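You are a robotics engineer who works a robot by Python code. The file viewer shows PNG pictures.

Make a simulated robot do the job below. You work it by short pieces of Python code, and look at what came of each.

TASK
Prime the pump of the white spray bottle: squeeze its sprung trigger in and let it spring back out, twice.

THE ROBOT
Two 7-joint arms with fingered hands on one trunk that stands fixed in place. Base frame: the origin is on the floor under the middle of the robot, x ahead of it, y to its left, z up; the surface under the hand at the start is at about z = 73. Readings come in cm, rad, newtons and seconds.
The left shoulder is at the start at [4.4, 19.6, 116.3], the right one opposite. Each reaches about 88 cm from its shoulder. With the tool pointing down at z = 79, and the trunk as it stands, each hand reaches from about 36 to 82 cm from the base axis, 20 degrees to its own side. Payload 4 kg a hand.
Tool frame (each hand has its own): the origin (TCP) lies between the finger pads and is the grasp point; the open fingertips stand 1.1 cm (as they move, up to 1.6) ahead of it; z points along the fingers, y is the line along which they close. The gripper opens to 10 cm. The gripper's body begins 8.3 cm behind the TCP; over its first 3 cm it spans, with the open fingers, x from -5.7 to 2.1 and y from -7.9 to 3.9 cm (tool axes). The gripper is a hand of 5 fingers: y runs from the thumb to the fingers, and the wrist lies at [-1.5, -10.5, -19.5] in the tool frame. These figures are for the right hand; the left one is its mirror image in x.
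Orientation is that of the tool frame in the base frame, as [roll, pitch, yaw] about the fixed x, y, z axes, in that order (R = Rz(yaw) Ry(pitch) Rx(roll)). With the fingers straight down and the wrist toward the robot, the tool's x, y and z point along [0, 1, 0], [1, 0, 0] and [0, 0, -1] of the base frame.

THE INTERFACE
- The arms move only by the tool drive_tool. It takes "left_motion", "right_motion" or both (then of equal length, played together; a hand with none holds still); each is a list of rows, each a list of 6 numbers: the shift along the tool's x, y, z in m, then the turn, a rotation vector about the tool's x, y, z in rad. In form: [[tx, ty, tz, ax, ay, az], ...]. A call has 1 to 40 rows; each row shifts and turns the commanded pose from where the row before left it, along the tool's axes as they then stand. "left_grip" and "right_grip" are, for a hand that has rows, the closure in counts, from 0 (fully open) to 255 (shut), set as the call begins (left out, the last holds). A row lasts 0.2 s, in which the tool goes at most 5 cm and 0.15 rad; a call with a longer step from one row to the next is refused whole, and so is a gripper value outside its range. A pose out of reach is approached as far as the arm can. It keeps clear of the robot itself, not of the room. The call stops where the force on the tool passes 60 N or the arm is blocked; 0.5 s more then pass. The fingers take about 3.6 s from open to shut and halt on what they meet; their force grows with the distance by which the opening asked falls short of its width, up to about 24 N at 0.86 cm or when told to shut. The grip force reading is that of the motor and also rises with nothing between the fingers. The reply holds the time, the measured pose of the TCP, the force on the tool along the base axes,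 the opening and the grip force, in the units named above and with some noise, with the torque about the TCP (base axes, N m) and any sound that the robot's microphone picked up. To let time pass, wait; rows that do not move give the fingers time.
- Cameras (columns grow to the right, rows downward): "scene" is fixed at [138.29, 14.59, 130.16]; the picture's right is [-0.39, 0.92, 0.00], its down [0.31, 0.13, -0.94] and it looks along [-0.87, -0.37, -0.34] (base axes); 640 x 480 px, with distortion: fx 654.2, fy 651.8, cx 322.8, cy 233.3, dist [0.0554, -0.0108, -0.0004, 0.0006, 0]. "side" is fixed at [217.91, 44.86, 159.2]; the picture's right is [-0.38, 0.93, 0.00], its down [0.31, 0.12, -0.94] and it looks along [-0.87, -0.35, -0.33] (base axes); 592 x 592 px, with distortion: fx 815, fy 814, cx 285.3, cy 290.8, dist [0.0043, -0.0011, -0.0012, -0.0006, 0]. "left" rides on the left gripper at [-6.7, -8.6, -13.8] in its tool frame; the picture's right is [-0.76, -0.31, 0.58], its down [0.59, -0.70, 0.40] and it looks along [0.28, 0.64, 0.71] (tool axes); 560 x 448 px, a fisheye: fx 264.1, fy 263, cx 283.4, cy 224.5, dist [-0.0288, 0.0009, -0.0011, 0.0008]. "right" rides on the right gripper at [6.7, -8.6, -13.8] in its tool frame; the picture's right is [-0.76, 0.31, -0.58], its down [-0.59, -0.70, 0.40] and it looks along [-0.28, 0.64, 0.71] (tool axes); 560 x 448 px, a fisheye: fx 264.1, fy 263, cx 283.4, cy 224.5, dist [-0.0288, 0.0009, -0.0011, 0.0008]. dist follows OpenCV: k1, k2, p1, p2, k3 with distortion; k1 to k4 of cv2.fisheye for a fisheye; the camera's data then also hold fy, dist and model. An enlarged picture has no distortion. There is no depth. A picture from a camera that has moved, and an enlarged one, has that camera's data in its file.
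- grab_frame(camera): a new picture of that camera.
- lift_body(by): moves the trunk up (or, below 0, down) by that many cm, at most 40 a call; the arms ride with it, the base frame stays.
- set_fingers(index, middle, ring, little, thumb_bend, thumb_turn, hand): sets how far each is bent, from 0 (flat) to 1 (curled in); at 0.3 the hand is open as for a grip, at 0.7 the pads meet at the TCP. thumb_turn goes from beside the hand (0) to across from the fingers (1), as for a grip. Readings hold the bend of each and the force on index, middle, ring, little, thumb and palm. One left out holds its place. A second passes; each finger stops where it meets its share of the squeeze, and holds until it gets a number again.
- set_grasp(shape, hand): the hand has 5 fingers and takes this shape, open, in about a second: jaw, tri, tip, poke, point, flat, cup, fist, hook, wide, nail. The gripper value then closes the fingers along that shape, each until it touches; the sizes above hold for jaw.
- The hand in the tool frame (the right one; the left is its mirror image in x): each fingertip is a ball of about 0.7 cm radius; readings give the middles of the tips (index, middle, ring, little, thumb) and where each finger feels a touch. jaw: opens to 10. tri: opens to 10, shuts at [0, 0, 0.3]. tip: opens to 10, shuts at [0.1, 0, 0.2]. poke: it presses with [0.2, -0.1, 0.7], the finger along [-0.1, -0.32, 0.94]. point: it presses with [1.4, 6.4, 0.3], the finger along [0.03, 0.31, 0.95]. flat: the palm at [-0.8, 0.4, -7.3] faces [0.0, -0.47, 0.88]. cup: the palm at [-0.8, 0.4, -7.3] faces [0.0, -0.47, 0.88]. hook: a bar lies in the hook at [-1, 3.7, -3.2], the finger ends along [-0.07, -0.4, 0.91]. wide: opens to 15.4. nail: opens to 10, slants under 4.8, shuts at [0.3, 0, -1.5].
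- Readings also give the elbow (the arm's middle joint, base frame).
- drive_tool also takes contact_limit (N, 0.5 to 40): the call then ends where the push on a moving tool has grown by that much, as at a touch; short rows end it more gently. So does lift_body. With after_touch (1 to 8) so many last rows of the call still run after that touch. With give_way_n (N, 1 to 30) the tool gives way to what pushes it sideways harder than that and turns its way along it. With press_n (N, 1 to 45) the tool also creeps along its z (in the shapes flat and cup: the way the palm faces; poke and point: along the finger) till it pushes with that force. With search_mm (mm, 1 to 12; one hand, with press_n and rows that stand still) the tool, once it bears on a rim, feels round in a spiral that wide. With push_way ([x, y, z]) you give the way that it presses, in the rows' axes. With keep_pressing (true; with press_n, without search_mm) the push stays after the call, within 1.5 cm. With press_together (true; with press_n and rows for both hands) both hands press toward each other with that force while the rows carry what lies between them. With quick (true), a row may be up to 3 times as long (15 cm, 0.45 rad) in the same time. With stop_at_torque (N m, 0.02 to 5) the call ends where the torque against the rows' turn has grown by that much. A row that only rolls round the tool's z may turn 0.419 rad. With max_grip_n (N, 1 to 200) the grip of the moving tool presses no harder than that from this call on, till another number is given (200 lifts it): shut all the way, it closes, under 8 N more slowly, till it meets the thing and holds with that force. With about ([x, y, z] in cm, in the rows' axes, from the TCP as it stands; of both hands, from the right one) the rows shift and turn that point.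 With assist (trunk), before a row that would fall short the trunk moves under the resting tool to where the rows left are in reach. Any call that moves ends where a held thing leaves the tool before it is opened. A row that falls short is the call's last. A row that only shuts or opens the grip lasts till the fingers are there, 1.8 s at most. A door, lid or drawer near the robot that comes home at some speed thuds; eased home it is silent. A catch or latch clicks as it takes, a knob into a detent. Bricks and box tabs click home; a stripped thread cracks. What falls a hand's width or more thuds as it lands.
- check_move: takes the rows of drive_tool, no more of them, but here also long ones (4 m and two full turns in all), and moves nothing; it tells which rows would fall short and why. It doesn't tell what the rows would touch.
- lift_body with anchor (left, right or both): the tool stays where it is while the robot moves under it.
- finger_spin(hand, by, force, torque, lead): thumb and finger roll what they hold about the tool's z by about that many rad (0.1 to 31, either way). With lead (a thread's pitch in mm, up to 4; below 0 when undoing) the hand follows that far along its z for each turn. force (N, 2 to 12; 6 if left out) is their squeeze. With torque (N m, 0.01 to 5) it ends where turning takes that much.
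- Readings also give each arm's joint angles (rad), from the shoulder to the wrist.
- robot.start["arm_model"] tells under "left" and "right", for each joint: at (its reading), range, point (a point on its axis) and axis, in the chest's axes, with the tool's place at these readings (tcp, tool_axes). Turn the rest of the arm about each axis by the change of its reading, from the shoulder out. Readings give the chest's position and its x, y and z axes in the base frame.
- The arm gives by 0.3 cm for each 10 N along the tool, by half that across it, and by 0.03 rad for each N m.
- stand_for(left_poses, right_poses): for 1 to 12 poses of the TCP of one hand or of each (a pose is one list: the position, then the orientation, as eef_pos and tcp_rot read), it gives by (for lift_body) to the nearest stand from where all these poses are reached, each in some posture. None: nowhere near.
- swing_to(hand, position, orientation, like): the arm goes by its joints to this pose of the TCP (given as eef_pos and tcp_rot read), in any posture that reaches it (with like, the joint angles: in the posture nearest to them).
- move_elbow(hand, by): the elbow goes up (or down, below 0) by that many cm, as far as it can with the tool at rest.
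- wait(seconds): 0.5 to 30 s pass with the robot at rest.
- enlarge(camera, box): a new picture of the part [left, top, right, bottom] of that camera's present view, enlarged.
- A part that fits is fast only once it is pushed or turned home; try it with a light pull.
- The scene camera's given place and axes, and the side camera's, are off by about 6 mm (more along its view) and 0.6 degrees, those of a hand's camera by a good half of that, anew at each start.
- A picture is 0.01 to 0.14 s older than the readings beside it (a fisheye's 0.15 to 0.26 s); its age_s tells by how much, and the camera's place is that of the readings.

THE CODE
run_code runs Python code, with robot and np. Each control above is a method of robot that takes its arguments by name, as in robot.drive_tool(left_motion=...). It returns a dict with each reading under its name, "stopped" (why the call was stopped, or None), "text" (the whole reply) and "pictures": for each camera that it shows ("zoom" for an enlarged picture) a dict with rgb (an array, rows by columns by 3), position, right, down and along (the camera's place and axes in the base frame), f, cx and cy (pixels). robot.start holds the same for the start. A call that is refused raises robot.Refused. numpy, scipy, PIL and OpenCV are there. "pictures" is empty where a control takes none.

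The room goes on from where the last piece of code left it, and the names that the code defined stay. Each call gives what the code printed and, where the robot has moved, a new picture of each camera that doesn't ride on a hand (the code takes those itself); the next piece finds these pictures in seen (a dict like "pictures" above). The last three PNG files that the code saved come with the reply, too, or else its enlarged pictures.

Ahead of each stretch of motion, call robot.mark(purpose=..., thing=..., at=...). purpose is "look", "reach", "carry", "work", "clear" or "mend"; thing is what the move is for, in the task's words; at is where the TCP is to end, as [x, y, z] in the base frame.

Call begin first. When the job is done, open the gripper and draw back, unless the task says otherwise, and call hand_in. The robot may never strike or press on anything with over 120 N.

Request:
begin()

```text
The code runs in /workdir/runs/start0.
time: 0.0
left_eef_pos: [57.81, -0.3, 104.52]
left_tcp_rot: [3.141, 0.0, 1.57]
left_wrist_force: [-0.5, -0.7, -0.4]
left_ft_torque: [0.01, 0.04, -0.01]
left_gripper_width: 9.99
left_gripper_force: 0.1
left_shape: jaw
left_bend: [0.3, 0.3, 0.3, 0.3, 0.3, 0.98]
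left_finger forces: [0.1, 0.0, 0.0, 0.0, 0.0, 0.1]
left_fingertips: [[-0.55, 5.48, -0.03], [1.12, 5.69, 0.43], [2.87, 5.76, -0.08], [4.22, 5.28, -2.16], [0.0, -5.83, 0.32]]
left_joint angles: [1.152, 0.101, -0.667, 1.74, 0.37, -2.002, 0.757]
left_elbow: [35.79, 21.58, 102.04]
right_eef_pos: [44.64, -43.1, 101.49]
right_tcp_rot: [-3.141, 0.0, 1.572]
right_wrist_force: [-0.7, 0.4, 0.1]
right_ft_torque: [0.01, -0.01, 0.0]
right_gripper_width: 9.99
right_gripper_force: 0.0
right_shape: jaw
right_bend: [0.3, 0.3, 0.3, 0.3, 0.3, 0.98]
right_finger forces: [0.0, 0.0, 0.0, 0.0, 0.1, 0.0]
right_fingertips: [[0.58, 5.52, -0.02], [-1.17, 5.7, 0.45], [-2.84, 5.67, -0.01], [-4.32, 5.24, -2.05], [0.05, -5.82, 0.31]]
right_joint angles: [-0.101, 1.33, 0.506, 2.07, 1.262, -1.363, 0.38]
right_elbow: [5.59, -53.54, 108.89]
trunk travel left (down, up): [-36.1, 38.5]
chest position: [2.45, 0.05, 116.46]
chest axes: [[0.9968, -0.0003, -0.0796], [0.0003, 1.0, 0.0002], [0.0796, -0.0002, 0.9968]]
at 0 s; pictures: scene, side
```

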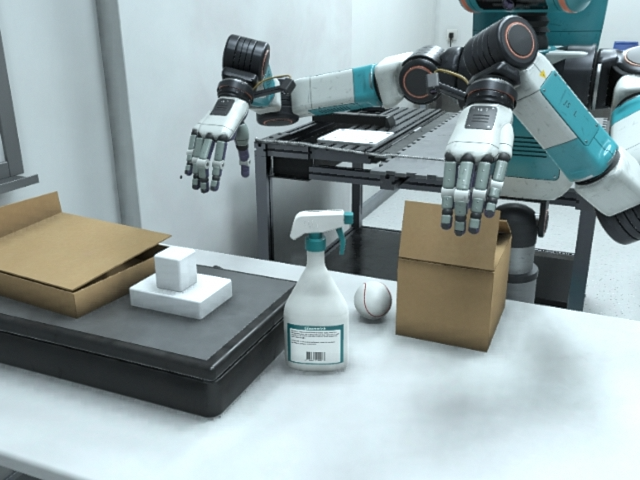

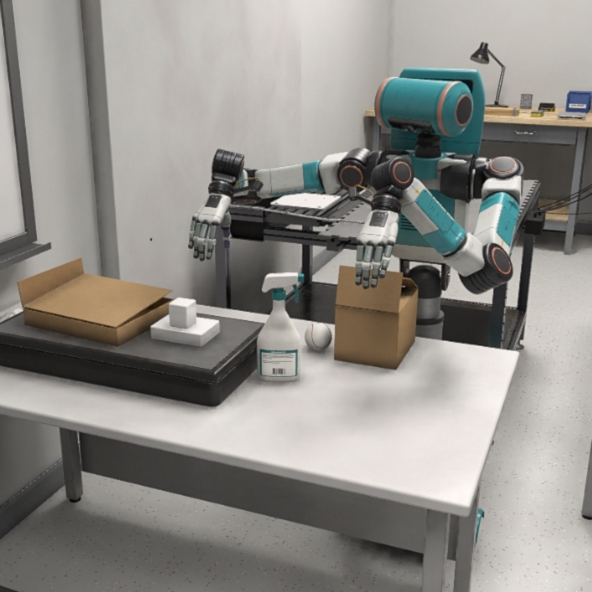

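```python
from PIL import Image
import json
def save(p,name):
    Image.fromarray(np.asarray(p['rgb']).astype(np.uint8)).save(name)
print(robot.start.keys())
z1=robot.enlarge(camera='scene',box=[265,195,385,285])['pictures']['zoom']
z2=robot.enlarge(camera='side',box=[235,255,335,355])['pictures']['zoom']
z3=robot.enlarge(camera='scene',box=[200,195,440,385])['pictures']['zoom']
save(z1,'z1.png');save(z2,'z2.png');save(z3,'z3.png')
for z in (z1,z2,z3): print({k:v for k,v in z.items() if k!='rgb'}, z['rgb'].shape)
print(robot.start['arm_model'])
```

```text
dict_keys(['stopped', 'text', 'time', 'left_eef_pos', 'left_tcp_rot', 'left_wrist_force', 'left_ft_torque', 'left_gripper_width', 'left_gripper_force', 'left_shape', 'left_bend', 'left_finger forces', 'left_fingertips', 'left_joint angles', 'left_elbow', 'right_eef_pos', 'right_tcp_rot', 'right_wrist_force', 'right_ft_torque', 'right_gripper_width', 'right_gripper_force', 'right_shape', 'right_bend', 'right_finger forces', 'right_fingertips', 'right_joint angles', 'right_elbow', 'trunk travel left (down, up)', 'chest position', 'chest axes', 'pictures', 'arm_model'])
{'position': array([138.29,  14.59, 130.16]), 'right': array([-0.391 ,  0.9204,  0.    ]), 'down': array([ 0.3116,  0.1323, -0.941 ]), 'along': array([-0.8661, -0.3679, -0.3385]), 'f': 3477.4, 'cx': 308.3, 'cy': 204.4, 'age_s': 0.089} (480, 640, 3)
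{'position': array([217.91,  44.86, 159.2 ]), 'right': array([-0.3751,  0.927 ,  0.    ]), 'down': array([ 0.3079,  0.1246, -0.9432]), 'along': array([-0.8744, -0.3538, -0.3322]), 'f': 4816.2, 'cx': 297.7, 'cy': 211.9, 'age_s': 0.08} (592, 592, 3)
{'position': array([138.29,  14.59, 130.16]), 'right': array([-0.391 ,  0.9204,  0.    ]), 'down': array([ 0.3116,  0.1323, -0.941 ]), 'along': array([-0.8661, -0.3679, -0.3385]), 'f': 1649.7, 'cx': 327.1, 'cy': 96.9, 'age_s': 0.089} (480, 640, 3)
{'left': {'at': [1.15262, 0.10036, -0.66759, 1.74062, 0.36984, -2.00242, 0.7573], 'range': [[-1.15192, 2.96706], [-0.40143, 2.56563], [-2.56563, 2.56563], [0.03491, 2.51327], [-2.86234, 2.86234], [-2.00713, 2.00713], [-3.00197, 3.00197]], 'point': [[1.95, 12.54, 0.02], [1.95, 19.64, 0.02], [11.31, 20.67, -4.13], [34.3, 21.2, -11.73], [39.42, 14.86, -4.97], [44.08, 1.42, 11.21], [47.73, 1.42, 7.09]], 'axis': [[0.0, -1.0, 0.0002], [0.4058, 0.0001, 0.914], [-0.9094, -0.1002, 0.4038], [-0.1793, -0.7815, -0.5976], [-0.2164, 0.6239, -0.7509], [-0.5141, -0.7267, -0.4557], [-0.6634, 0.0001, 0.7483]], 'slides': [False, False, False, False, False, False, False], 'tcp': [56.11, -0.08, -7.39], 'tool_axes': [[0.0, 1.0, -0.0001], [0.9968, 0.0, 0.0795], [0.0795, -0.0001, -0.9968]]}, 'right': {'at': [-0.10158, 1.32977, 0.50632, 2.07031, 1.26205, -1.36223, 0.37996], 'range': [[-1.15192, 2.96706], [-0.40143, 2.56563], [-2.56563, 2.56563], [0.03491, 2.51327], [-2.86234, 2.86234], [-2.00713, 2.00713], [-3.00197, 3.00197]], 'point': [[1.95, -12.5, 0.03], [1.95, -19.6, 0.03], [1.7, -29.6, -2.41], [3.91, -53.28, -6.96], [13.47, -52.36, -2.51], [31.07, -44.53, 7.13], [34.72, -44.53, 3.02]], 'axis': [[0.0, -1.0, 0.0002], [-0.9949, 0.0, 0.1011], [-0.0242, -0.9711, -0.2374], [-0.3967, -0.2087, 0.8939], [0.8171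, 0.3635, 0.4475], [0.2779, -0.9284, 0.2466], [0.6633, -0.0002, -0.7484]], 'slides': [False, False, False, False, False, False, False], 'tcp': [43.1, -43.04, -11.47], 'tool_axes': [[-0.0005, 1.0, -0.0007], [0.9968, 0.0005, 0.0793], [0.0793, -0.0007, -0.9968]]}}
at 0 s; pictures: z1.png, z2.png, z3.png
```

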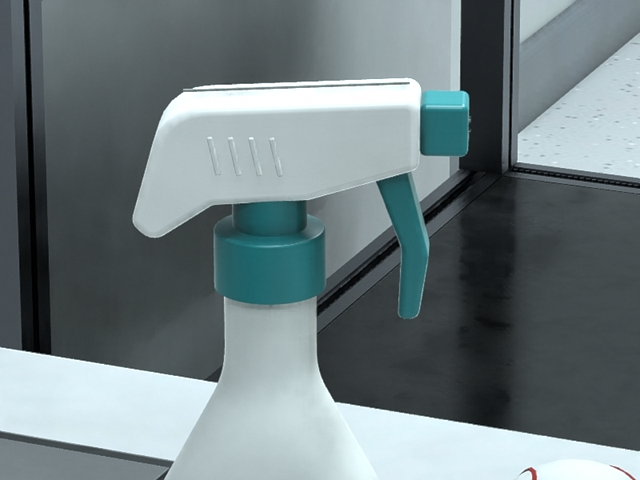

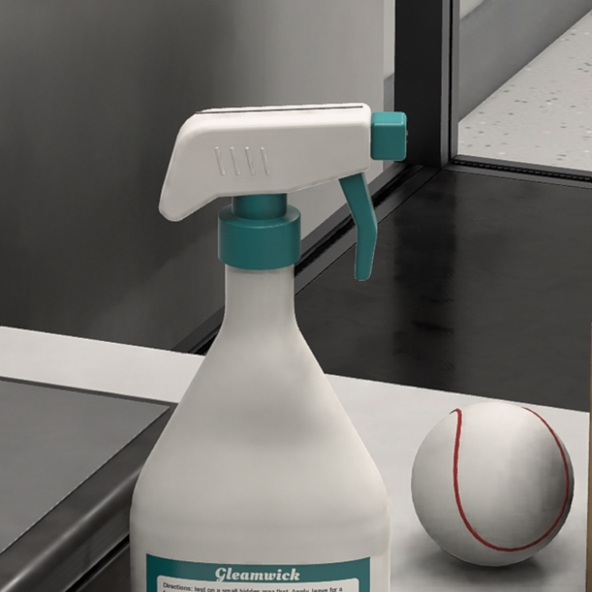

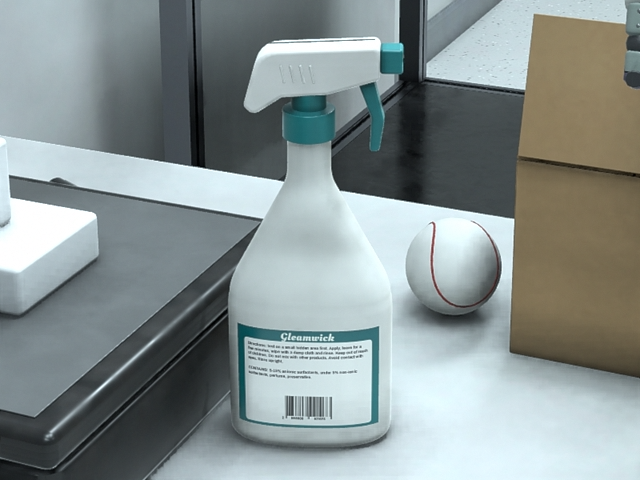

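```python
pl=robot.grab_frame(camera='left')['pictures']['left']
pr=robot.grab_frame(camera='right')['pictures']['right']
save(pl,'l.png');save(pr,'r.png')
for z in (pl,pr): print({k:v for k,v in z.items() if k!='rgb'}, z['rgb'].shape)
```

```text
{'position': array([ 49.18,  -6.8 , 118.23]), 'right': array([-0.3066, -0.7572, -0.5769]), 'down': array([-0.7047,  0.588 , -0.3973]), 'along': array([ 0.6399,  0.2846, -0.7137]), 'f': 264.1, 'cx': 283.4, 'cy': 224.5, 'fy': 263.0, 'dist': array([-0.0288,  0.0009, -0.0011,  0.0008]), 'model': 'fisheye', 'age_s': 0.166} (448, 560, 3)
{'position': array([ 35.91, -36.46, 115.19]), 'right': array([ 0.3085, -0.7569,  0.576 ]), 'down': array([-0.7031, -0.5894, -0.3978]), 'along': array([ 0.6406, -0.2823, -0.7141]), 'f': 264.1, 'cx': 283.4, 'cy': 224.5, 'fy': 263.0, 'dist': array([-0.0288,  0.0009, -0.0011,  0.0008]), 'model': 'fisheye', 'age_s': 0.239} (448, 560, 3)
at 0 s; pictures: l.png, r.png
```

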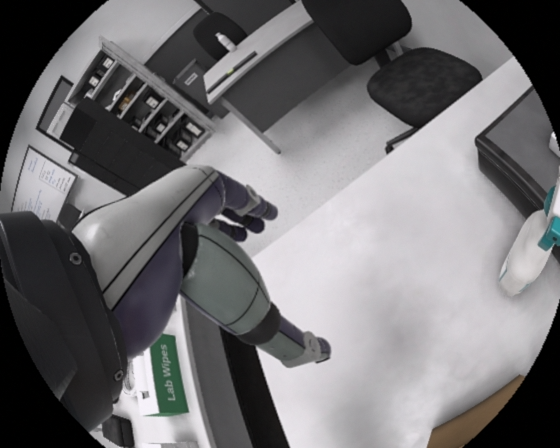

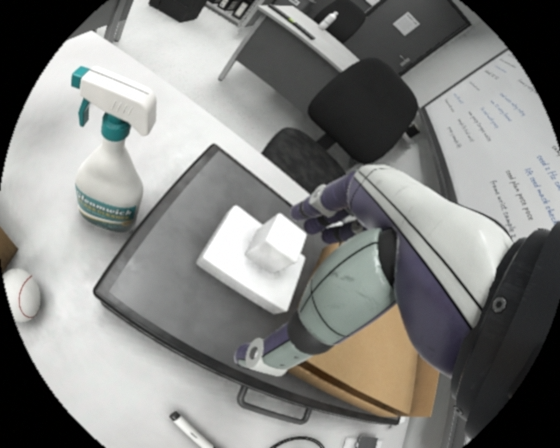

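```python
z4=robot.enlarge(camera='right',box=[60,55,170,155])['pictures']['zoom']
z5=robot.enlarge(camera='left',box=[480,160,560,300])['pictures']['zoom']
z6=robot.enlarge(camera='right',box=[20,55,220,245])['pictures']['zoom']
save(z4,'z4.png');save(z5,'z5.png');save(z6,'z6.png')
for z in (z4,z5,z6): print({k:v for k,v in z.items() if k!='rgb'}, z['rgb'].shape)
```

```text
{'position': array([ 35.91, -36.46, 115.19]), 'right': array([ 0.3085, -0.7569,  0.576 ]), 'down': array([-0.7031, -0.5894, -0.3978]), 'along': array([ 0.6406, -0.2823, -0.7141]), 'f': 513.2, 'cx': 803.0, 'cy': 660.6, 'age_s': 0.239} (560, 560, 3)
{'position': array([ 49.18,  -6.8 , 118.23]), 'right': array([-0.3066, -0.7572, -0.5769]), 'down': array([-0.7047,  0.588 , -0.3973]), 'along': array([ 0.6399,  0.2846, -0.7137]), 'f': 214.7, 'cx': 99.5, 'cy': 99.5, 'age_s': 0.166} (560, 560, 3)
{'position': array([ 35.91, -36.46, 115.19]), 'right': array([ 0.3085, -0.7569,  0.576 ]), 'down': array([-0.7031, -0.5894, -0.3978]), 'along': array([ 0.6406, -0.2823, -0.7141]), 'f': 246.2, 'cx': 527.8, 'cy': 527.8, 'age_s': 0.239} (560, 560, 3)
at 0 s; pictures: z4.png, z5.png, z6.png
```

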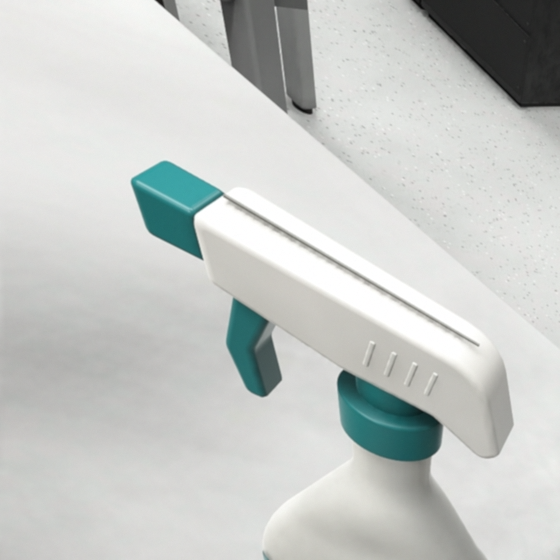

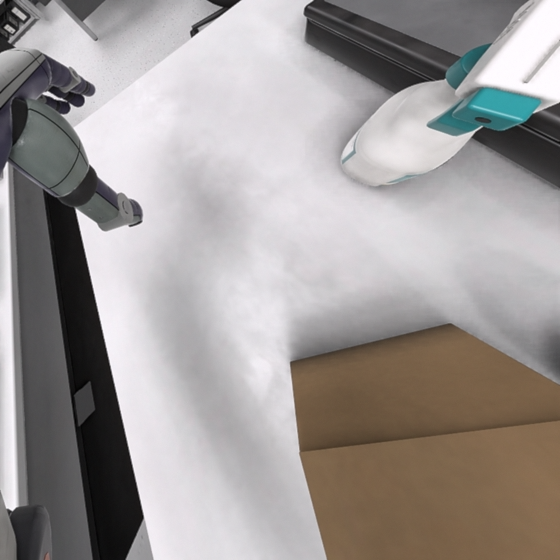

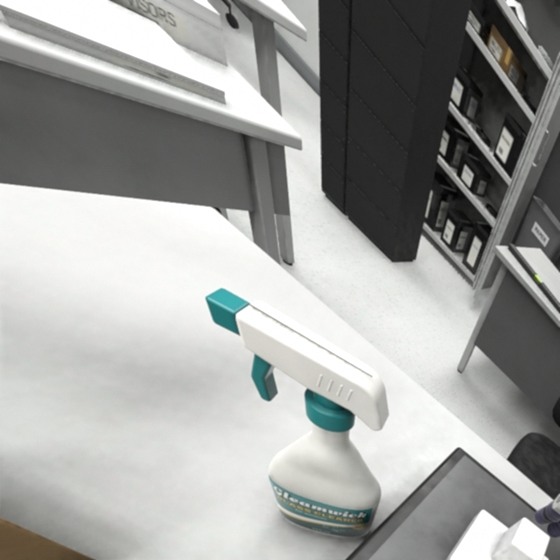

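```python
def ray(p,u,v):
    d=np.array(p['along'])+np.array(p['right'])*(u-p['cx'])/p['f']+np.array(p['down'])*(v-p['cy'])/p['f']
    return np.array(p['position'],float),d/np.linalg.norm(d)
def tri(obs):
    A=np.zeros((3,3));b=np.zeros(3)
    rs=[ray(*o) for o in obs]
    for o,d in rs:
        M=np.eye(3)-np.outer(d,d);A+=M;b+=M@o
    x=np.linalg.solve(A,b)
    return x.round(2),[round(float(np.linalg.norm(np.cross(x-o,d))),2) for o,d in rs]
def proj(p,X):
    d=np.array(X)-p['position']; z=d@p['along']
    return np.array([p['cx']+p['f']*(d@p['right'])/z,p['cy']+p['f']*(d@p['down'])/z])
def onz(p,u,v,z):
    o,d=ray(p,u,v); return (o+d*(z-o[2])/d[2]).round(2)
print('seam front',tri([(z1,409,83),(z2,364,107),(z4,226,197)]))
print('seam rear',tri([(z1,183,91),(z2,193,113),(z4,479,345)]))
print('trigger tip',tri([(z1,409,317),(z2,362,279),(z4,265,386)]))
print('nozzle',tri([(z1,470,124),(z2,407,135),(z5,484,120)]))
print('nozzle top front',tri([(z1,466,92),(z2,404,113),(z4,148,170)]))
print('tail',tri([(z1,150,235),(z2,172,219),(z4,497,445)]))
print('collar mid',tri([(z1,270,258),(z2,259,236),(z4,391,413)]))
print('base near', onz(z3,311,447,73), 'left',onz(z3,232,428,73),'right',onz(z3,391,428,73))
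print('ball',onz(z3,453,266,76.7))
print('box',onz(z3,510,352,73))
```

```text
seam front (array([ 49.99, -19.96, 100.01]), [0.29, 0.33, 0.14])
seam rear (array([ 52.29, -26.17,  99.66]), [0.38, 0.45, 0.11])
trigger tip (array([ 50.  , -19.92,  92.82]), [0.3, 0.4, 0.18])
nozzle (array([ 49.49, -18.23,  98.76]), [0.2, 0.5, 0.31])
nozzle top front (array([ 49.24, -18.54,  99.7 ]), [0.31, 0.35, 0.12])
tail (array([ 52.73, -27.09,  95.25]), [0.37, 0.33, 0.05])
collar mid (array([ 51.31, -23.81,  94.53]), [0.31, 0.41, 0.15])
base near [ 53.73 -22.46  73.  ] left [ 53.64 -28.16  73.  ] right [ 49.55 -18.54  73.  ]
ball [ 32.1  -20.33  76.7 ]
box [ 36.58 -14.39  73.  ]
at 0 s; pictures: none, as the robot has not moved
```

```python
z7=robot.enlarge(camera='scene',box=[165,90,285,200])['pictures']['zoom']
z8=robot.enlarge(camera='scene',box=[370,180,560,360])['pictures']['zoom']
z9=robot.enlarge(camera='right',box=[210,150,450,390])['pictures']['zoom']
save(z7,'z7.png');save(z8,'z8.png');save(z9,'z9.png')
for z in (z7,z8,z9): print({k:v for k,v in z.items() if k in('f','cx','cy')}, z['rgb'].shape)
C=np.array([51.35,-23.75,0]); n=np.array([-0.347,0.938,0]); a=np.array([0.938,0.347,0])
def onplane(p,u,v,off=0):
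    o,d=ray(p,u,v); t=((C+a*off-o)@a)/(d@a); X=o+t*d
    return round(float((X-C)@n),2),round(float(X[2]),2)
for name,(u,v,off) in dict(tip_front=(419,316,.5),tip_back=(398,316,.5),knee=(428,246,.5),knee_back=(403,250,.5),top_front=(408,176,.5),top_back=(377,182,.5),tail_bot=(153,238,1.1),tail_back=(133,222,1.1),tail_in=(211,205,1.1),col_l=(214,260,0),col_r=(325,260,0),col_bot=(270,304,1.6),col_top=(270,246,1.6),neck_l=(225,330,0),neck_r=(317,330,0),neck_bot=(222,368,0),sh=(170,470,0),noz_bot=(467,156,.8)).items():
    print(name,onplane(z1,u,v,off))
```

```text
{'f': 2851.8, 'cx': 745.0, 'cy': 624.9} (480, 640, 3)
{'f': 1741.8, 'cx': -56.0, 'cy': 142.1} (480, 640, 3)
{'f': 444.9, 'cx': 151.5, 'cy': 153.6} (560, 560, 3)
tip_front (4.55, 92.78)
tip_back (3.94, 92.77)
knee (4.79, 94.96)
knee_back (4.07, 94.83)
top_front (4.19, 97.1)
top_back (3.3, 96.9)
tail_bot (-3.13, 95.29)
tail_back (-3.7, 95.78)
tail_in (-1.45, 96.34)
col_l (-1.46, 94.23)
col_r (1.79, 94.29)
col_bot (0.27, 93.51)
col_top (0.28, 95.3)
neck_l (-1.16, 92.03)
neck_r (1.56, 92.09)
neck_bot (-1.25, 90.82)
sh (-2.84, 87.49)
noz_bot (5.88, 97.84)
at 0 s; pictures: z7.png, z8.png, z9.png
```

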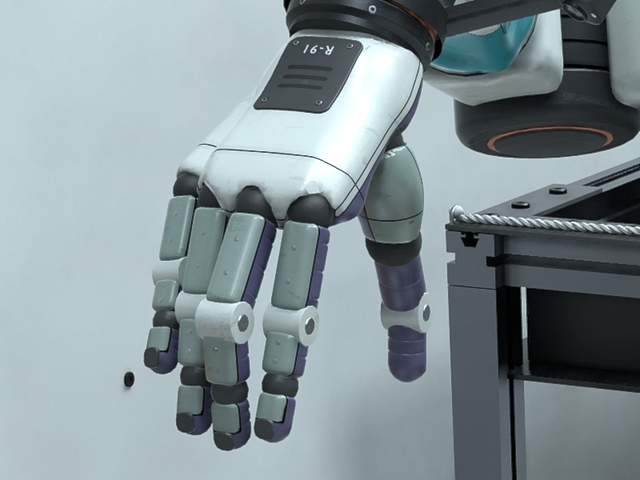

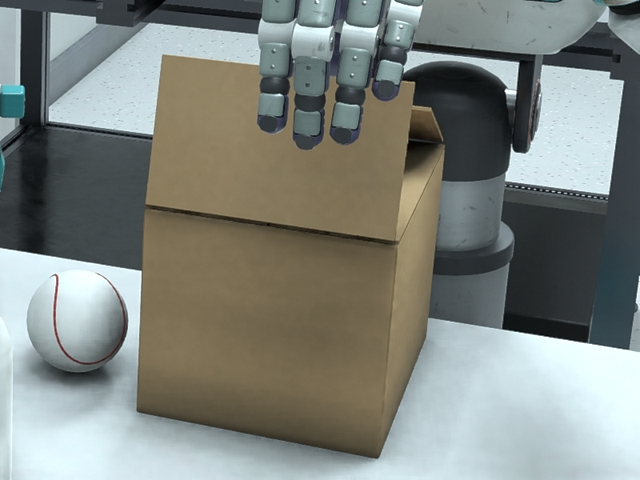

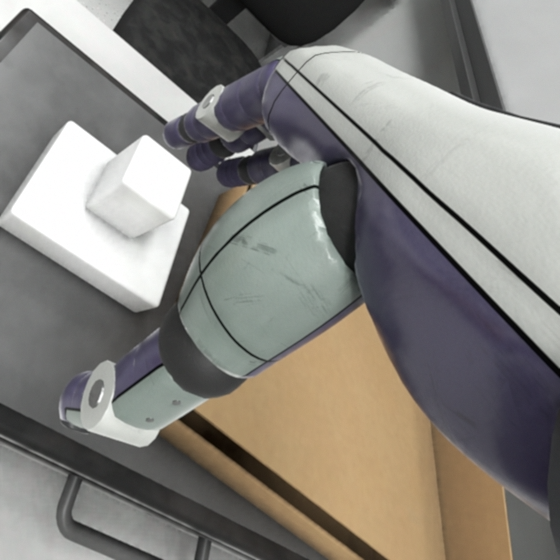

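```python
from scipy.spatial.transform import Rotation as Rot
S=robot.start
def pose(r,h='right'):
    return np.array(r[h+'_eef_pos'],float),Rot.from_euler('xyz',r[h+'_tcp_rot']).as_matrix()
def tips(r,h='right'):
    p,R=pose(r,h); return p+np.array(r[h+'_fingertips'])@R.T
for t in tips(S): print(t.round(2),proj(z7,t).round(1),proj(z9,t).round(1))
for t in tips(S,'left'): print(t.round(2),proj(z8,t).round(1))
print('box base',onz(z8,137,411,73),onz(z8,378,458,73),onz(z8,426,338,73))
def vert(p,u,v,xy):
    o,d=ray(p,u,v); t=((np.array(xy)-o[:2])@d[:2])/(d[:2]@d[:2]); return (o+t*d).round(1)
b=onz(z8,137,411,73)
print('box top',vert(z8,146,206,b[:2]),'flap',vert(z8,163,55,b[:2]))
print('flap tri',tri([(z8,146,206),(z5,453,323)]),tri([(z8,397,242),(z5,291,362)]),tri([(z8,415,82),(z5,301,452)]),tri([(z8,378,458),(z5,291,362)]),tri([(z8,397,242),(z5,301,452)]),tri([(z8,137,411),(z5,453,323)]))
sc=S['pictures']['scene']; sd=S['pictures']['side']
print('flap top',tri([(sc,405,201),(sd,340,265)]))
print('case',onz(sc,212,418,73),vert(sc,212,372,onz(sc,212,418,73)[:2]))
print('cube',tri([(sc,176,254),(z9,155,172)]))
```

```text
[ 50.16 -42.51 101.51] [262.8 410.3] [175.2 131.8]
[ 50.34 -44.26 101.04] [221.1 418.7] [197.  155.3]
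[ 50.31 -45.93 101.5 ] [183.2 402.2] [228.  172.1]
[ 49.89 -47.41 103.54] [152.9 343.4] [280.2 181.2]
[ 38.82 -43.06 101.18] [400.2 348.5] [ 81.  393.9]
[ 63.29  -0.85 104.55] [275.9 113.2]
[ 63.5    0.82 104.09] [310.8 128.9]
[ 63.57   2.57 104.6 ] [350.3 123.6]
[ 63.09   3.92 106.68] [386.8  79.8]
[ 51.98  -0.3  104.2 ] [336.2  55.4]
box base [ 36.52 -14.42  73.  ] [36.47  1.73 73.  ] [17.46  1.94 73.  ]
box top [ 36.5 -14.4  88. ] flap [ 36.3 -13.8  98.2]
flap tri (array([ 41.18, -12.3 ,  89.91]), [0.74, 0.74]) (array([40.27,  0.46, 89.09]), [1.7, 1.7]) (array([40.32,  0.54, 98.87]), [1.85, 1.85]) (array([36.1 ,  1.79, 72.84]), [0.11, 0.11]) (array([36.49,  1.67, 88.12]), [0.04, 0.04]) (array([ 36.08, -14.5 ,  72.76]), [0.04, 0.04])
flap top (array([ 39.75, -12.93,  99.6 ]), [0.37, 0.37])
case [ 70.94 -31.43  73.  ] [ 70.7 -31.1  80.6]
cube (array([ 56.19, -46.61,  90.94]), [0.29, 0.29])
at 0 s; pictures: none, as the robot has not moved
```

```python
def Rgrasp(tilt,n=n):
    n=np.array(n)/np.linalg.norm(n); a=np.array([n[1],-n[0],0])
    t=np.radians(tilt); z=a*np.cos(t)+np.array([0,0,-np.sin(t)]); y=-n; x=np.cross(y,z)
    return np.c_[x,y,z]
def rows_from(poses):
    out=[]
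    for (p0,R0),(p1,R1) in zip(poses[:-1],poses[1:]):
        out.append(list(map(float,np.r_[R0.T@(p1-p0)/100,Rot.from_matrix(R0.T@R1).as_rotvec()])))
    return out
def interp(p0,R0,p1,R1,N,ease=True,bulge=np.zeros(3)):
    rv=Rot.from_matrix(R0.T@R1).as_rotvec(); out=[]
    for i in range(N+1):
        u=i/N
        if ease: u=0.5*u+0.5*(3*u*u-2*u**3)
        out.append((p0+(p1-p0)*u+4*u*(1-u)*bulge,R0@Rot.from_rotvec(rv*u).as_matrix()))
    return out
p0,R0=pose(S)
G=C+1.9*n+np.array([0,0,93.7])
for tilt in (15,20,28):
  for back in (4,6):
    Rg=Rgrasp(tilt); P=G-back*Rg[:,2]
    ps=interp(p0,R0,P,Rg,16)+interp(P,Rg,G,Rg,4)[1:]
    r=robot.check_move(right_motion=rows_from(ps))
    print(tilt,back,P.round(1),r['text'])
Rg=Rgrasp(20); e=list(Rot.from_matrix(Rg).as_euler('xyz'))
print(robot.stand_for(right_poses=[list(G)+e,list(G-6*Rg[:,2])+e])['text'])
```

```text
15 4 [ 47.1 -23.3  94.7] right hand would fall short: row 12, 14 (row 12: joint 4 at its end (1 is at the shoulder); short by 1.4 cm and 0.122 rad; another posture of the arm reaches the last pose; with assist the robot looks for a place from which the rows are in reach)
right fingertips at the last pose, as now bent (base frame): [[52.6, -27.0, 94.3], [52.6, -27.2, 92.6], [51.9, -27.5, 91.0], [49.5, -28.0, 90.1], [48.8, -16.4, 93.7]]
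15 6 [ 45.3 -24.   95.3] right hand would fall short: row 10, 11, 12, 13, 14, 15, 16 (row 10: joint 4 at its end (1 is at the shoulder); short by 0.6 cm and 0.035 rad; another posture of the arm reaches the last pose; with assist the robot looks for a place from which the rows are in reach)
right fingertips at the last pose, as now bent (base frame): [[52.6, -27.0, 94.3], [52.6, -27.2, 92.6], [51.8, -27.5, 91.1], [49.4, -28.0, 90.1], [48.8, -16.4, 93.7]]
20 4 [ 47.2 -23.3  95.1] right hand would fall short: row 11, 12, 13, 14, 16 (row 11: joint 4 at its end (1 is at the shoulder); short by 0.9 cm and 0.07 rad; another posture of the arm reaches the last pose; with assist the robot looks for a place from which the rows are in reach)
right fingertips at the last pose, as now bent (base frame): [[52.7, -27.0, 94.3], [52.5, -27.3, 92.6], [51.6, -27.6, 91.1], [49.2, -28.1, 90.4], [48.8, -16.4, 93.6]]
20 6 [ 45.4 -23.9  95.8] right hand would fall short: row 10, 11, 12, 13, 14, 15, 16 (row 10: joint 4 at its end (1 is at the shoulder); short by 0.9 cm and 0.07 rad; another posture of the arm reaches the last pose; with assist the robot looks for a place from which the rows are in reach)
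right fingertips at the last pose, as now bent (base frame): [[52.6, -27.0, 94.3], [52.5, -27.3, 92.6], [51.6, -27.6, 91.1], [49.2, -28.1, 90.4], [48.8, -16.4, 93.7]]
28 4 [ 47.4 -23.2  95.6] right hand would fall short: row 11, 12, 13, 14, 15, 16 (row 11: joint 4 at its end (1 is at the shoulder); short by 1.2 cm and 0.087 rad; another posture of the arm reaches the last pose; with assist the robot looks for a place from which the rows are in reach)
right fingertips at the last pose, as now bent (base frame): [[52.7, -27.0, 94.3], [52.4, -27.3, 92.6], [51.3, -27.7, 91.3], [48.7, -28.2, 91.0], [48.8, -16.4, 93.6]]
28 6 [ 45.7 -23.8  96.5] right hand would fall short: row 10, 11, 12, 13, 14, 15, 16 (row 10: joint 4 at its end (1 is at the shoulder); short by 0.9 cm and 0.07 rad; another posture of the arm reaches the last pose; with assist the robot looks for a place from which the rows are in reach)
right fingertips at the last pose, as now bent (base frame): [[52.7, -27.0, 94.3], [52.4, -27.4, 92.6], [51.3, -27.7, 91.3], [48.7, -28.3, 91.0], [48.8, -16.4, 93.6]]
by: 10.0
at 0 s; pictures: scene, side
```

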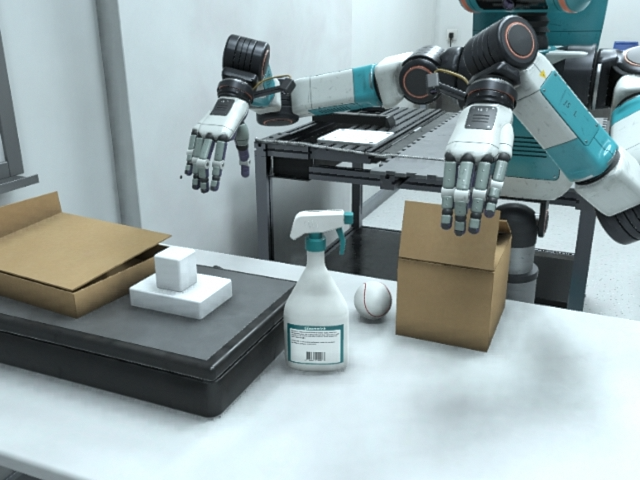

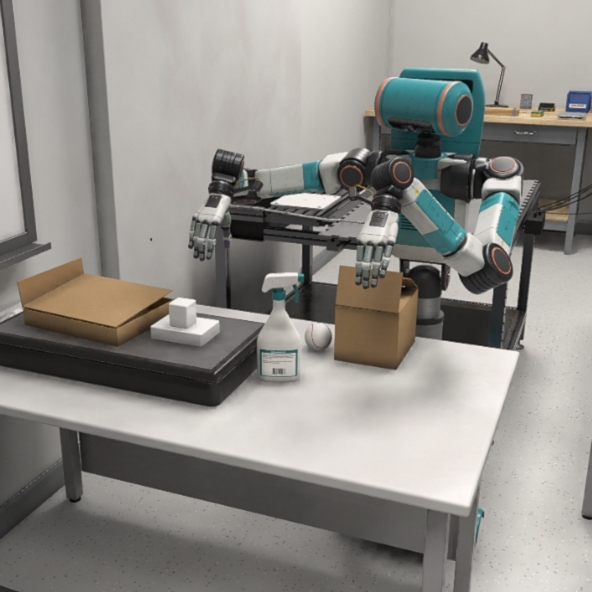

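```python
Rg=Rgrasp(20); P=G-5*Rg[:,2]
robot.mark(purpose='reach',thing='white spray bottle',at=[float(v) for v in G])
r=robot.lift_body(by=10); print(r['text'])
p0,R0=pose(r)
ps=interp(p0,R0,P,Rg,16)+interp(P,Rg,G,Rg,4)[1:]
print(robot.check_move(right_motion=rows_from(ps))['text'])
ft=np.array(r['right_fingertips'])
for p,R in ps: print(p.round(1),'idx',(p+R@ft[0]).round(1),'mid',(p+R@ft[1]).round(1),'th',(p+R@ft[4]).round(1),'wr',(p+R@[-1.5,-10.5,-19.5]).round(1))
```

```text
time: 1.8
left_eef_pos: [58.0, -0.21, 114.52]
left_tcp_rot: [-3.14, 0.0, 1.57]
left_wrist_force: [-0.4, -0.6, 0.3]
left_ft_torque: [0.04, 0.0, -0.02]
left_gripper_width: 9.99
left_gripper_force: 0.0
left_shape: jaw
left_bend: [0.3, 0.3, 0.3, 0.3, 0.3, 0.98]
left_finger forces: [0.1, 0.1, 0.1, 0.0, 0.1, 0.1]
left_fingertips: [[-0.55, 5.48, -0.03], [1.12, 5.69, 0.43], [2.87, 5.76, -0.08], [4.22, 5.28, -2.16], [0.0, -5.83, 0.32]]
left_joint angles: [1.044, -0.016, -0.532, 1.684, 0.188, -2.005, 0.586]
left_elbow: [33.3, 17.39, 110.19]
right_eef_pos: [44.58, -42.94, 111.41]
right_tcp_rot: [-3.139, 0.0, 1.572]
right_wrist_force: [0.5, -0.3, -0.6]
right_ft_torque: [0.0, 0.02, -0.01]
right_gripper_width: 9.99
right_gripper_force: 0.1
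right_shape: jaw
right_bend: [0.3, 0.3, 0.3, 0.3, 0.3, 0.98]
right_finger forces: [0.1, 0.0, 0.0, 0.0, 0.1, 0.0]
right_fingertips: [[0.58, 5.52, -0.02], [-1.17, 5.7, 0.45], [-2.84, 5.67, -0.01], [-4.32, 5.24, -2.05], [0.05, -5.82, 0.31]]
right_joint angles: [0.11, 1.26, 0.304, 2.032, 1.208, -1.442, 0.351]
right_elbow: [6.58, -52.68, 116.77]
trunk travel left (down, up): [-46.1, 28.5]
chest position: [1.05, -0.03, 126.33]
chest axes: [[0.9994, -0.0003, -0.0334], [0.0003, 1.0, 0.0003], [0.0334, -0.0003, 0.9994]]
every row is in reach
right fingertips at the last pose, as now bent (base frame): [[52.8, -27.2, 94.4], [52.6, -27.4, 92.7], [51.7, -27.8, 91.2], [49.3, -28.2, 90.5], [48.9, -16.5, 93.8]]
[ 44.6 -42.9 111.4] idx [ 50.1 -42.4 111.4] mid [ 50.3 -44.1 110.9] th [ 38.8 -42.9 111.1] wr [ 34.1 -44.5 130.9]
[ 44.6 -42.2 110.8] idx [ 50.2 -41.9 111. ] mid [ 50.3 -43.6 110.5] th [ 38.8 -41.9 110.4] wr [ 33.6 -44.1 130. ]
[ 44.7 -41.3 110.1] idx [ 50.3 -41.2 110.4] mid [ 50.3 -42.9 109.8] th [ 39.  -40.7 109.4] wr [ 32.9 -43.5 128.7]
[ 44.8 -40.2 109.2] idx [ 50.3 -40.5 109.8] mid [ 50.3 -42.2 109.1] th [ 39.1 -39.3 108.4] wr [ 32.1 -42.8 127.2]
[ 44.9 -39.  108.2] idx [ 50.4 -39.7 109. ] mid [ 50.3 -41.3 108.2] th [ 39.4 -37.6 107.2] wr [ 31.2 -41.9 125.4]
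[ 45.  -37.7 107.1] idx [ 50.4 -38.8 108.1] mid [ 50.2 -40.4 107.1] th [ 39.7 -35.8 105.9] wr [ 30.3 -40.7 123.3]
[ 45.2 -36.3 105.9] idx [ 50.3 -37.9 107.1] mid [ 50.1 -39.4 106. ] th [ 40.  -33.9 104.6] wr [ 29.3 -39.4 121.1]
[ 45.3 -34.8 104.7] idx [ 50.2 -36.9 106. ] mid [ 50.  -38.3 104.8] th [ 40.4 -31.9 103.3] wr [ 28.3 -37.7 118.7]
[ 45.4 -33.3 103.4] idx [ 50.1 -35.9 104.8] mid [ 49.8 -37.1 103.5] th [ 40.9 -29.9 102.1] wr [ 27.5 -35.9 116.2]
[ 45.6 -31.8 102.2] idx [ 49.9 -34.9 103.6] mid [ 49.6 -36.  102.2] th [ 41.4 -27.9 100.9] wr [ 26.7 -33.9 113.7]
[ 45.7 -30.3 100.9] idx [ 49.7 -33.9 102.3] mid [ 49.4 -34.8 100.8] th [ 41.9 -26.   99.7] wr [ 26.1 -31.7 111.2]
[ 45.8 -28.9  99.8] idx [ 49.4 -32.9 101.1] mid [ 49.1 -33.7  99.5] th [ 42.5 -24.2  98.7] wr [ 25.6 -29.5 108.9]
[ 45.9 -27.5  98.7] idx [ 49.2 -31.9  99.8] mid [ 48.9 -32.5  98.2] th [ 43.  -22.6  97.8] wr [ 25.3 -27.3 106.7]
[ 46.  -26.3  97.6] idx [ 48.9 -30.9  98.7] mid [ 48.7 -31.4  96.9] th [ 43.5 -21.1  97. ] wr [ 25.1 -25.2 104.8]
[ 46.1 -25.2  96.8] idx [ 48.7 -30.1  97.6] mid [ 48.5 -30.5  95.8] th [ 43.9 -19.9  96.3] wr [ 25.  -23.3 103.1]
[ 46.2 -24.3  96. ] idx [ 48.5 -29.3  96.7] mid [ 48.4 -29.6  94.9] th [ 44.3 -18.8  95.8] wr [ 24.9 -21.6 101.7]
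[ 46.3 -23.6  95.4] idx [ 48.4 -28.7  96. ] mid [ 48.3 -28.9  94.2] th [ 44.6 -18.   95.4] wr [ 25.  -20.3 100.7]
[ 47.2 -23.3  95.1] idx [ 49.3 -28.4  95.6] mid [ 49.2 -28.6  93.8] th [ 45.4 -17.7  95. ] wr [ 25.9 -20.  100.3]
[ 48.5 -22.8  94.6] idx [ 50.6 -27.9  95.1] mid [ 50.5 -28.1  93.3] th [ 46.8 -17.2  94.5] wr [ 27.2 -19.5  99.8]
[ 49.8 -22.3  94. ] idx [ 51.9 -27.4  94.6] mid [ 51.8 -27.6  92.8] th [ 48.1 -16.7  94. ] wr [ 28.5 -19.   99.3]
[ 50.7 -22.   93.7] idx [ 52.8 -27.1  94.3] mid [ 52.7 -27.3  92.4] th [ 49.  -16.4  93.6] wr [ 29.4 -18.7  99. ]
at 2 s; pictures: scene, side
```

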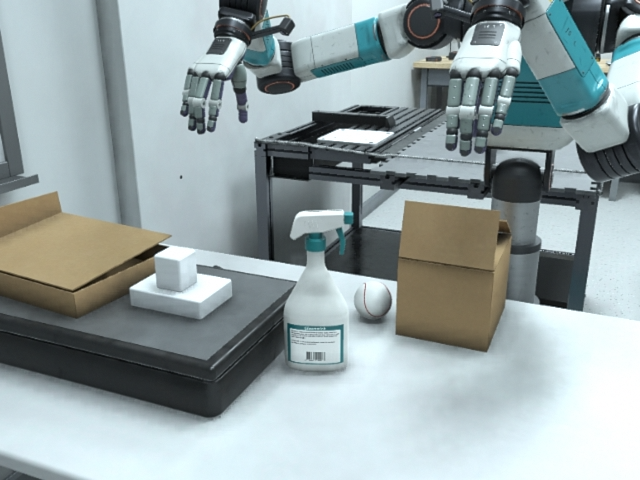

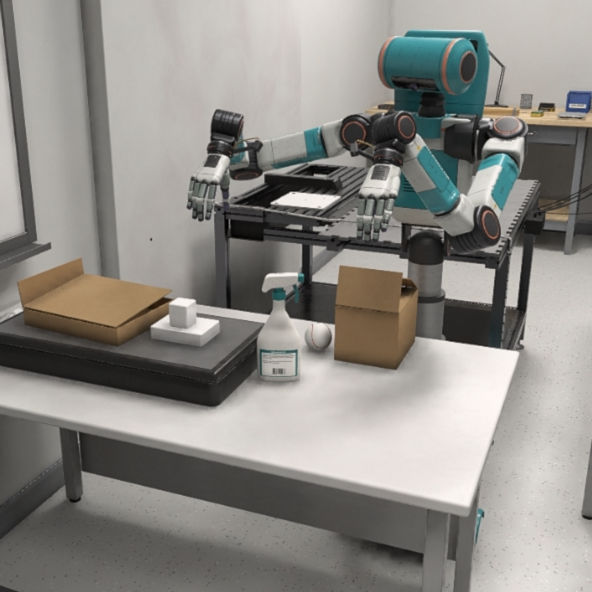

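```python
r1=r
zA=robot.enlarge(camera='right',box=[70,110,190,230])['pictures']['zoom']
ps=interp(p0,R0,P,Rg,16)
print(np.linalg.norm(np.array(rows_from(ps))[:,3:],axis=1).max())
robot.mark(purpose='reach',thing='trigger of the white spray bottle',at=[float(v) for v in P])
r2=robot.drive_tool(right_motion=rows_from(ps),right_grip=42); print(r2['text'])
cmd=(P.copy(),Rg.copy())
zB=robot.enlarge(camera='scene',box=[255,185,395,290])['pictures']['zoom']
zC=robot.enlarge(camera='right',box=[160,150,380,370])['pictures']['zoom']
save(zA,'zA.png');save(zB,'zB.png');save(zC,'zC.png')
for t in tips(r2): print(t.round(2),proj(zB,t).round(1),proj(zC,t).round(1))
```

```text
0.12998587715631474
time: 5.5
left_eef_pos: [57.81, 0.11, 114.5]
left_tcp_rot: [3.141, 0.0, 1.572]
left_wrist_force: [-0.5, 0.1, 0.0]
left_ft_torque: [-0.01, -0.02, 0.03]
left_gripper_width: 9.99
left_gripper_force: 0.1
left_shape: jaw
left_bend: [0.3, 0.3, 0.3, 0.3, 0.3, 0.98]
left_finger forces: [0.0, 0.0, 0.0, 0.1, 0.0, 0.0]
left_fingertips: [[-0.55, 5.48, -0.03], [1.12, 5.69, 0.43], [2.87, 5.76, -0.08], [4.22, 5.28, -2.16], [0.0, -5.83, 0.32]]
left_joint angles: [1.042, -0.014, -0.534, 1.688, 0.188, -2.004, 0.588]
left_elbow: [33.48, 17.57, 110.58]
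right_eef_pos: [46.36, -23.72, 95.67]
right_tcp_rot: [-3.141, -1.223, 0.354]
right_wrist_force: [-0.7, 0.5, 0.2]
right_ft_torque: [0.0, 0.03, 0.04]
right_gripper_width: 8.34
right_gripper_force: 0.2
right_shape: jaw
right_bend: [0.37, 0.37, 0.36, 0.37, 0.37, 0.98]
right_finger forces: [0.0, 0.1, 0.0, 0.1, 0.1, 0.1]
right_fingertips: [[0.56, 4.76, 0.22], [-1.1, 4.84, 0.33], [-2.73, 4.95, -0.05], [-4.22, 4.79, -1.78], [0.0, -4.87, 0.31]]
right_joint angles: [-0.312, -0.094, 0.079, 2.26, -0.389, -0.642, 1.674]
right_elbow: [-5.8, -16.57, 93.34]
right joints allow a turn about the tool's z of: [0.175, -5.236]
trunk travel left (down, up): [-46.1, 28.5]
chest position: [1.09, -0.01, 126.4]
chest axes: [[0.9995, 0.0033, -0.0325], [-0.0033, 1.0, 0.0001], [0.0325, 0.0, 0.9995]]
[ 48.39 -28.05  96.12] [193.9 174.6] [336.4 170. ]
[ 47.98 -28.28  94.52] [193.3 212.9] [368.  195.6]
[ 47.16 -28.7   93.12] [192.9 241. ] [406.  214.3]
[ 45.1  -29.29  92.31] [202.4 241.8] [466.4 223.9]
[ 44.94 -19.05  95.57] [467.2 192.7] [245.2 441.2]
at 5 s; pictures: scene, side, zA.png, zB.png, zC.png
```

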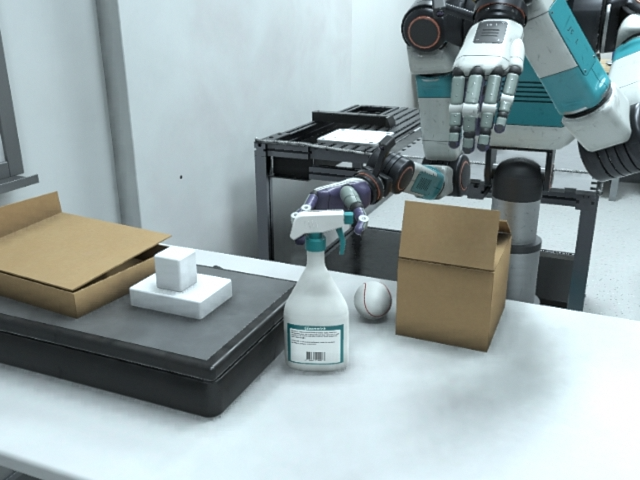

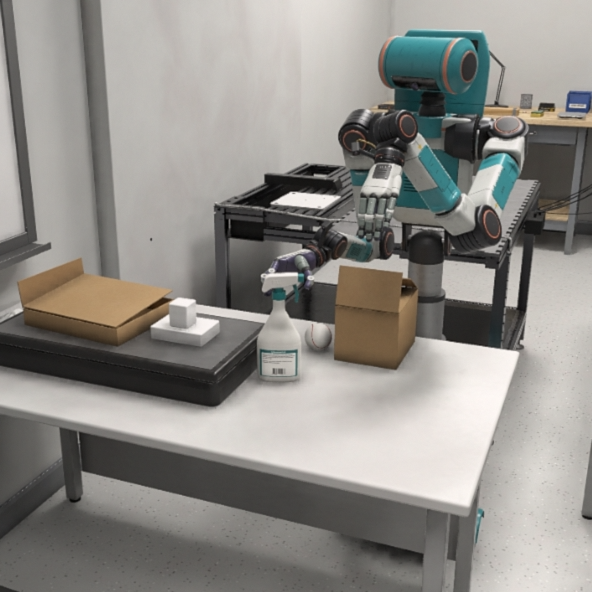

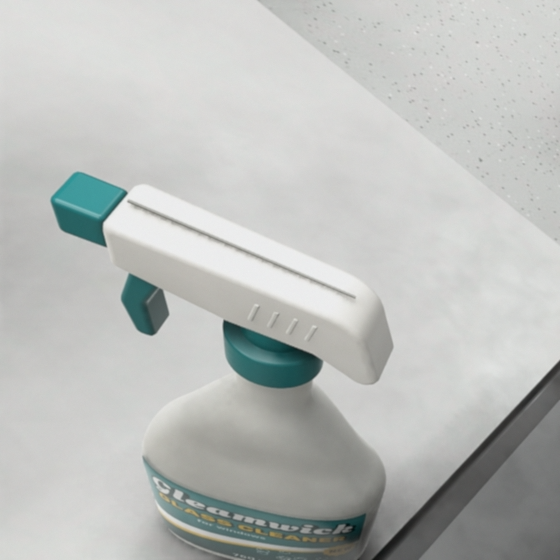

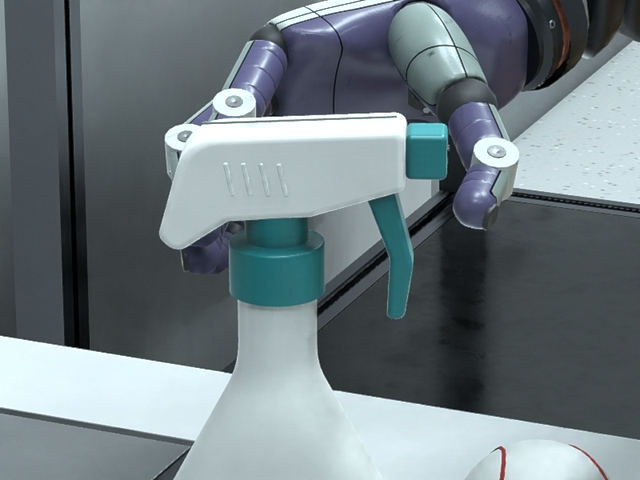

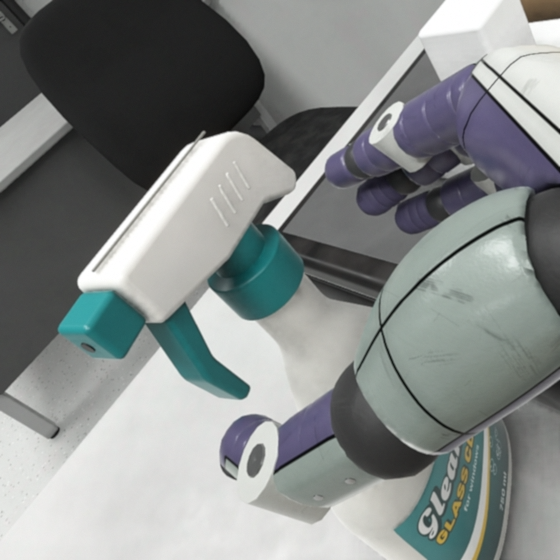

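```python
zD=robot.enlarge(camera='right',box=[175,200,330,355])['pictures']['zoom']
zE=robot.enlarge(camera='scene',box=[280,195,380,270])['pictures']['zoom']
zF=robot.enlarge(camera='left',box=[470,215,560,305])['pictures']['zoom']
from PIL import ImageDraw
def savex(p,name,pts=(),k=2,lines=()):
    im=Image.fromarray(np.asarray(p['rgb']).astype(np.uint8)); im=im.resize((im.width*k,im.height*k),Image.BICUBIC); d=ImageDraw.Draw(im)
    for X in pts:
        u,v=(proj(p,X)+.5)*k; d.line([u-6,v,u+6,v],fill='red'); d.line([u,v-6,u,v+6],fill='red')
    for L in lines:
        d.line([tuple((proj(p,X)+.5)*k) for X in L],fill='yellow')
    im.save(name)
savex(zD,'zD.png',tips(r2));savex(zE,'zE.png',tips(r2));savex(zF,'zF.png',tips(r2))
for z in (zD,zE,zF): print({k:v for k,v in z.items() if k!='rgb'}, z['rgb'].shape)
```

```text
{'position': array([ 33.41, -19.33, 106.56]), 'right': array([-0.6458, -0.5631, -0.5156]), 'down': array([-0.0793,  0.7211, -0.6883]), 'along': array([ 0.7594, -0.4037, -0.5103]), 'f': 814.8, 'cx': 397.8, 'cy': 81.0, 'age_s': 0.231} (560, 560, 3)
{'position': array([138.29,  14.59, 130.16]), 'right': array([-0.391 ,  0.9204,  0.    ]), 'down': array([ 0.3116,  0.1323, -0.941 ]), 'along': array([-0.8661, -0.3679, -0.3385]), 'f': 4171.3, 'cx': 273.8, 'cy': 245.2, 'age_s': 0.081} (480, 640, 3)
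{'position': array([ 49.06,  -6.67, 128.15]), 'right': array([-0.3054, -0.7568, -0.5778]), 'down': array([-0.7026,  0.5887, -0.3996]), 'along': array([ 0.6426,  0.2839, -0.7117]), 'f': 253.5, 'cx': 16.3, 'cy': 16.3, 'age_s': 0.192} (560, 560, 3)
at 5 s; pictures: zD.png, zE.png, zF.png
```

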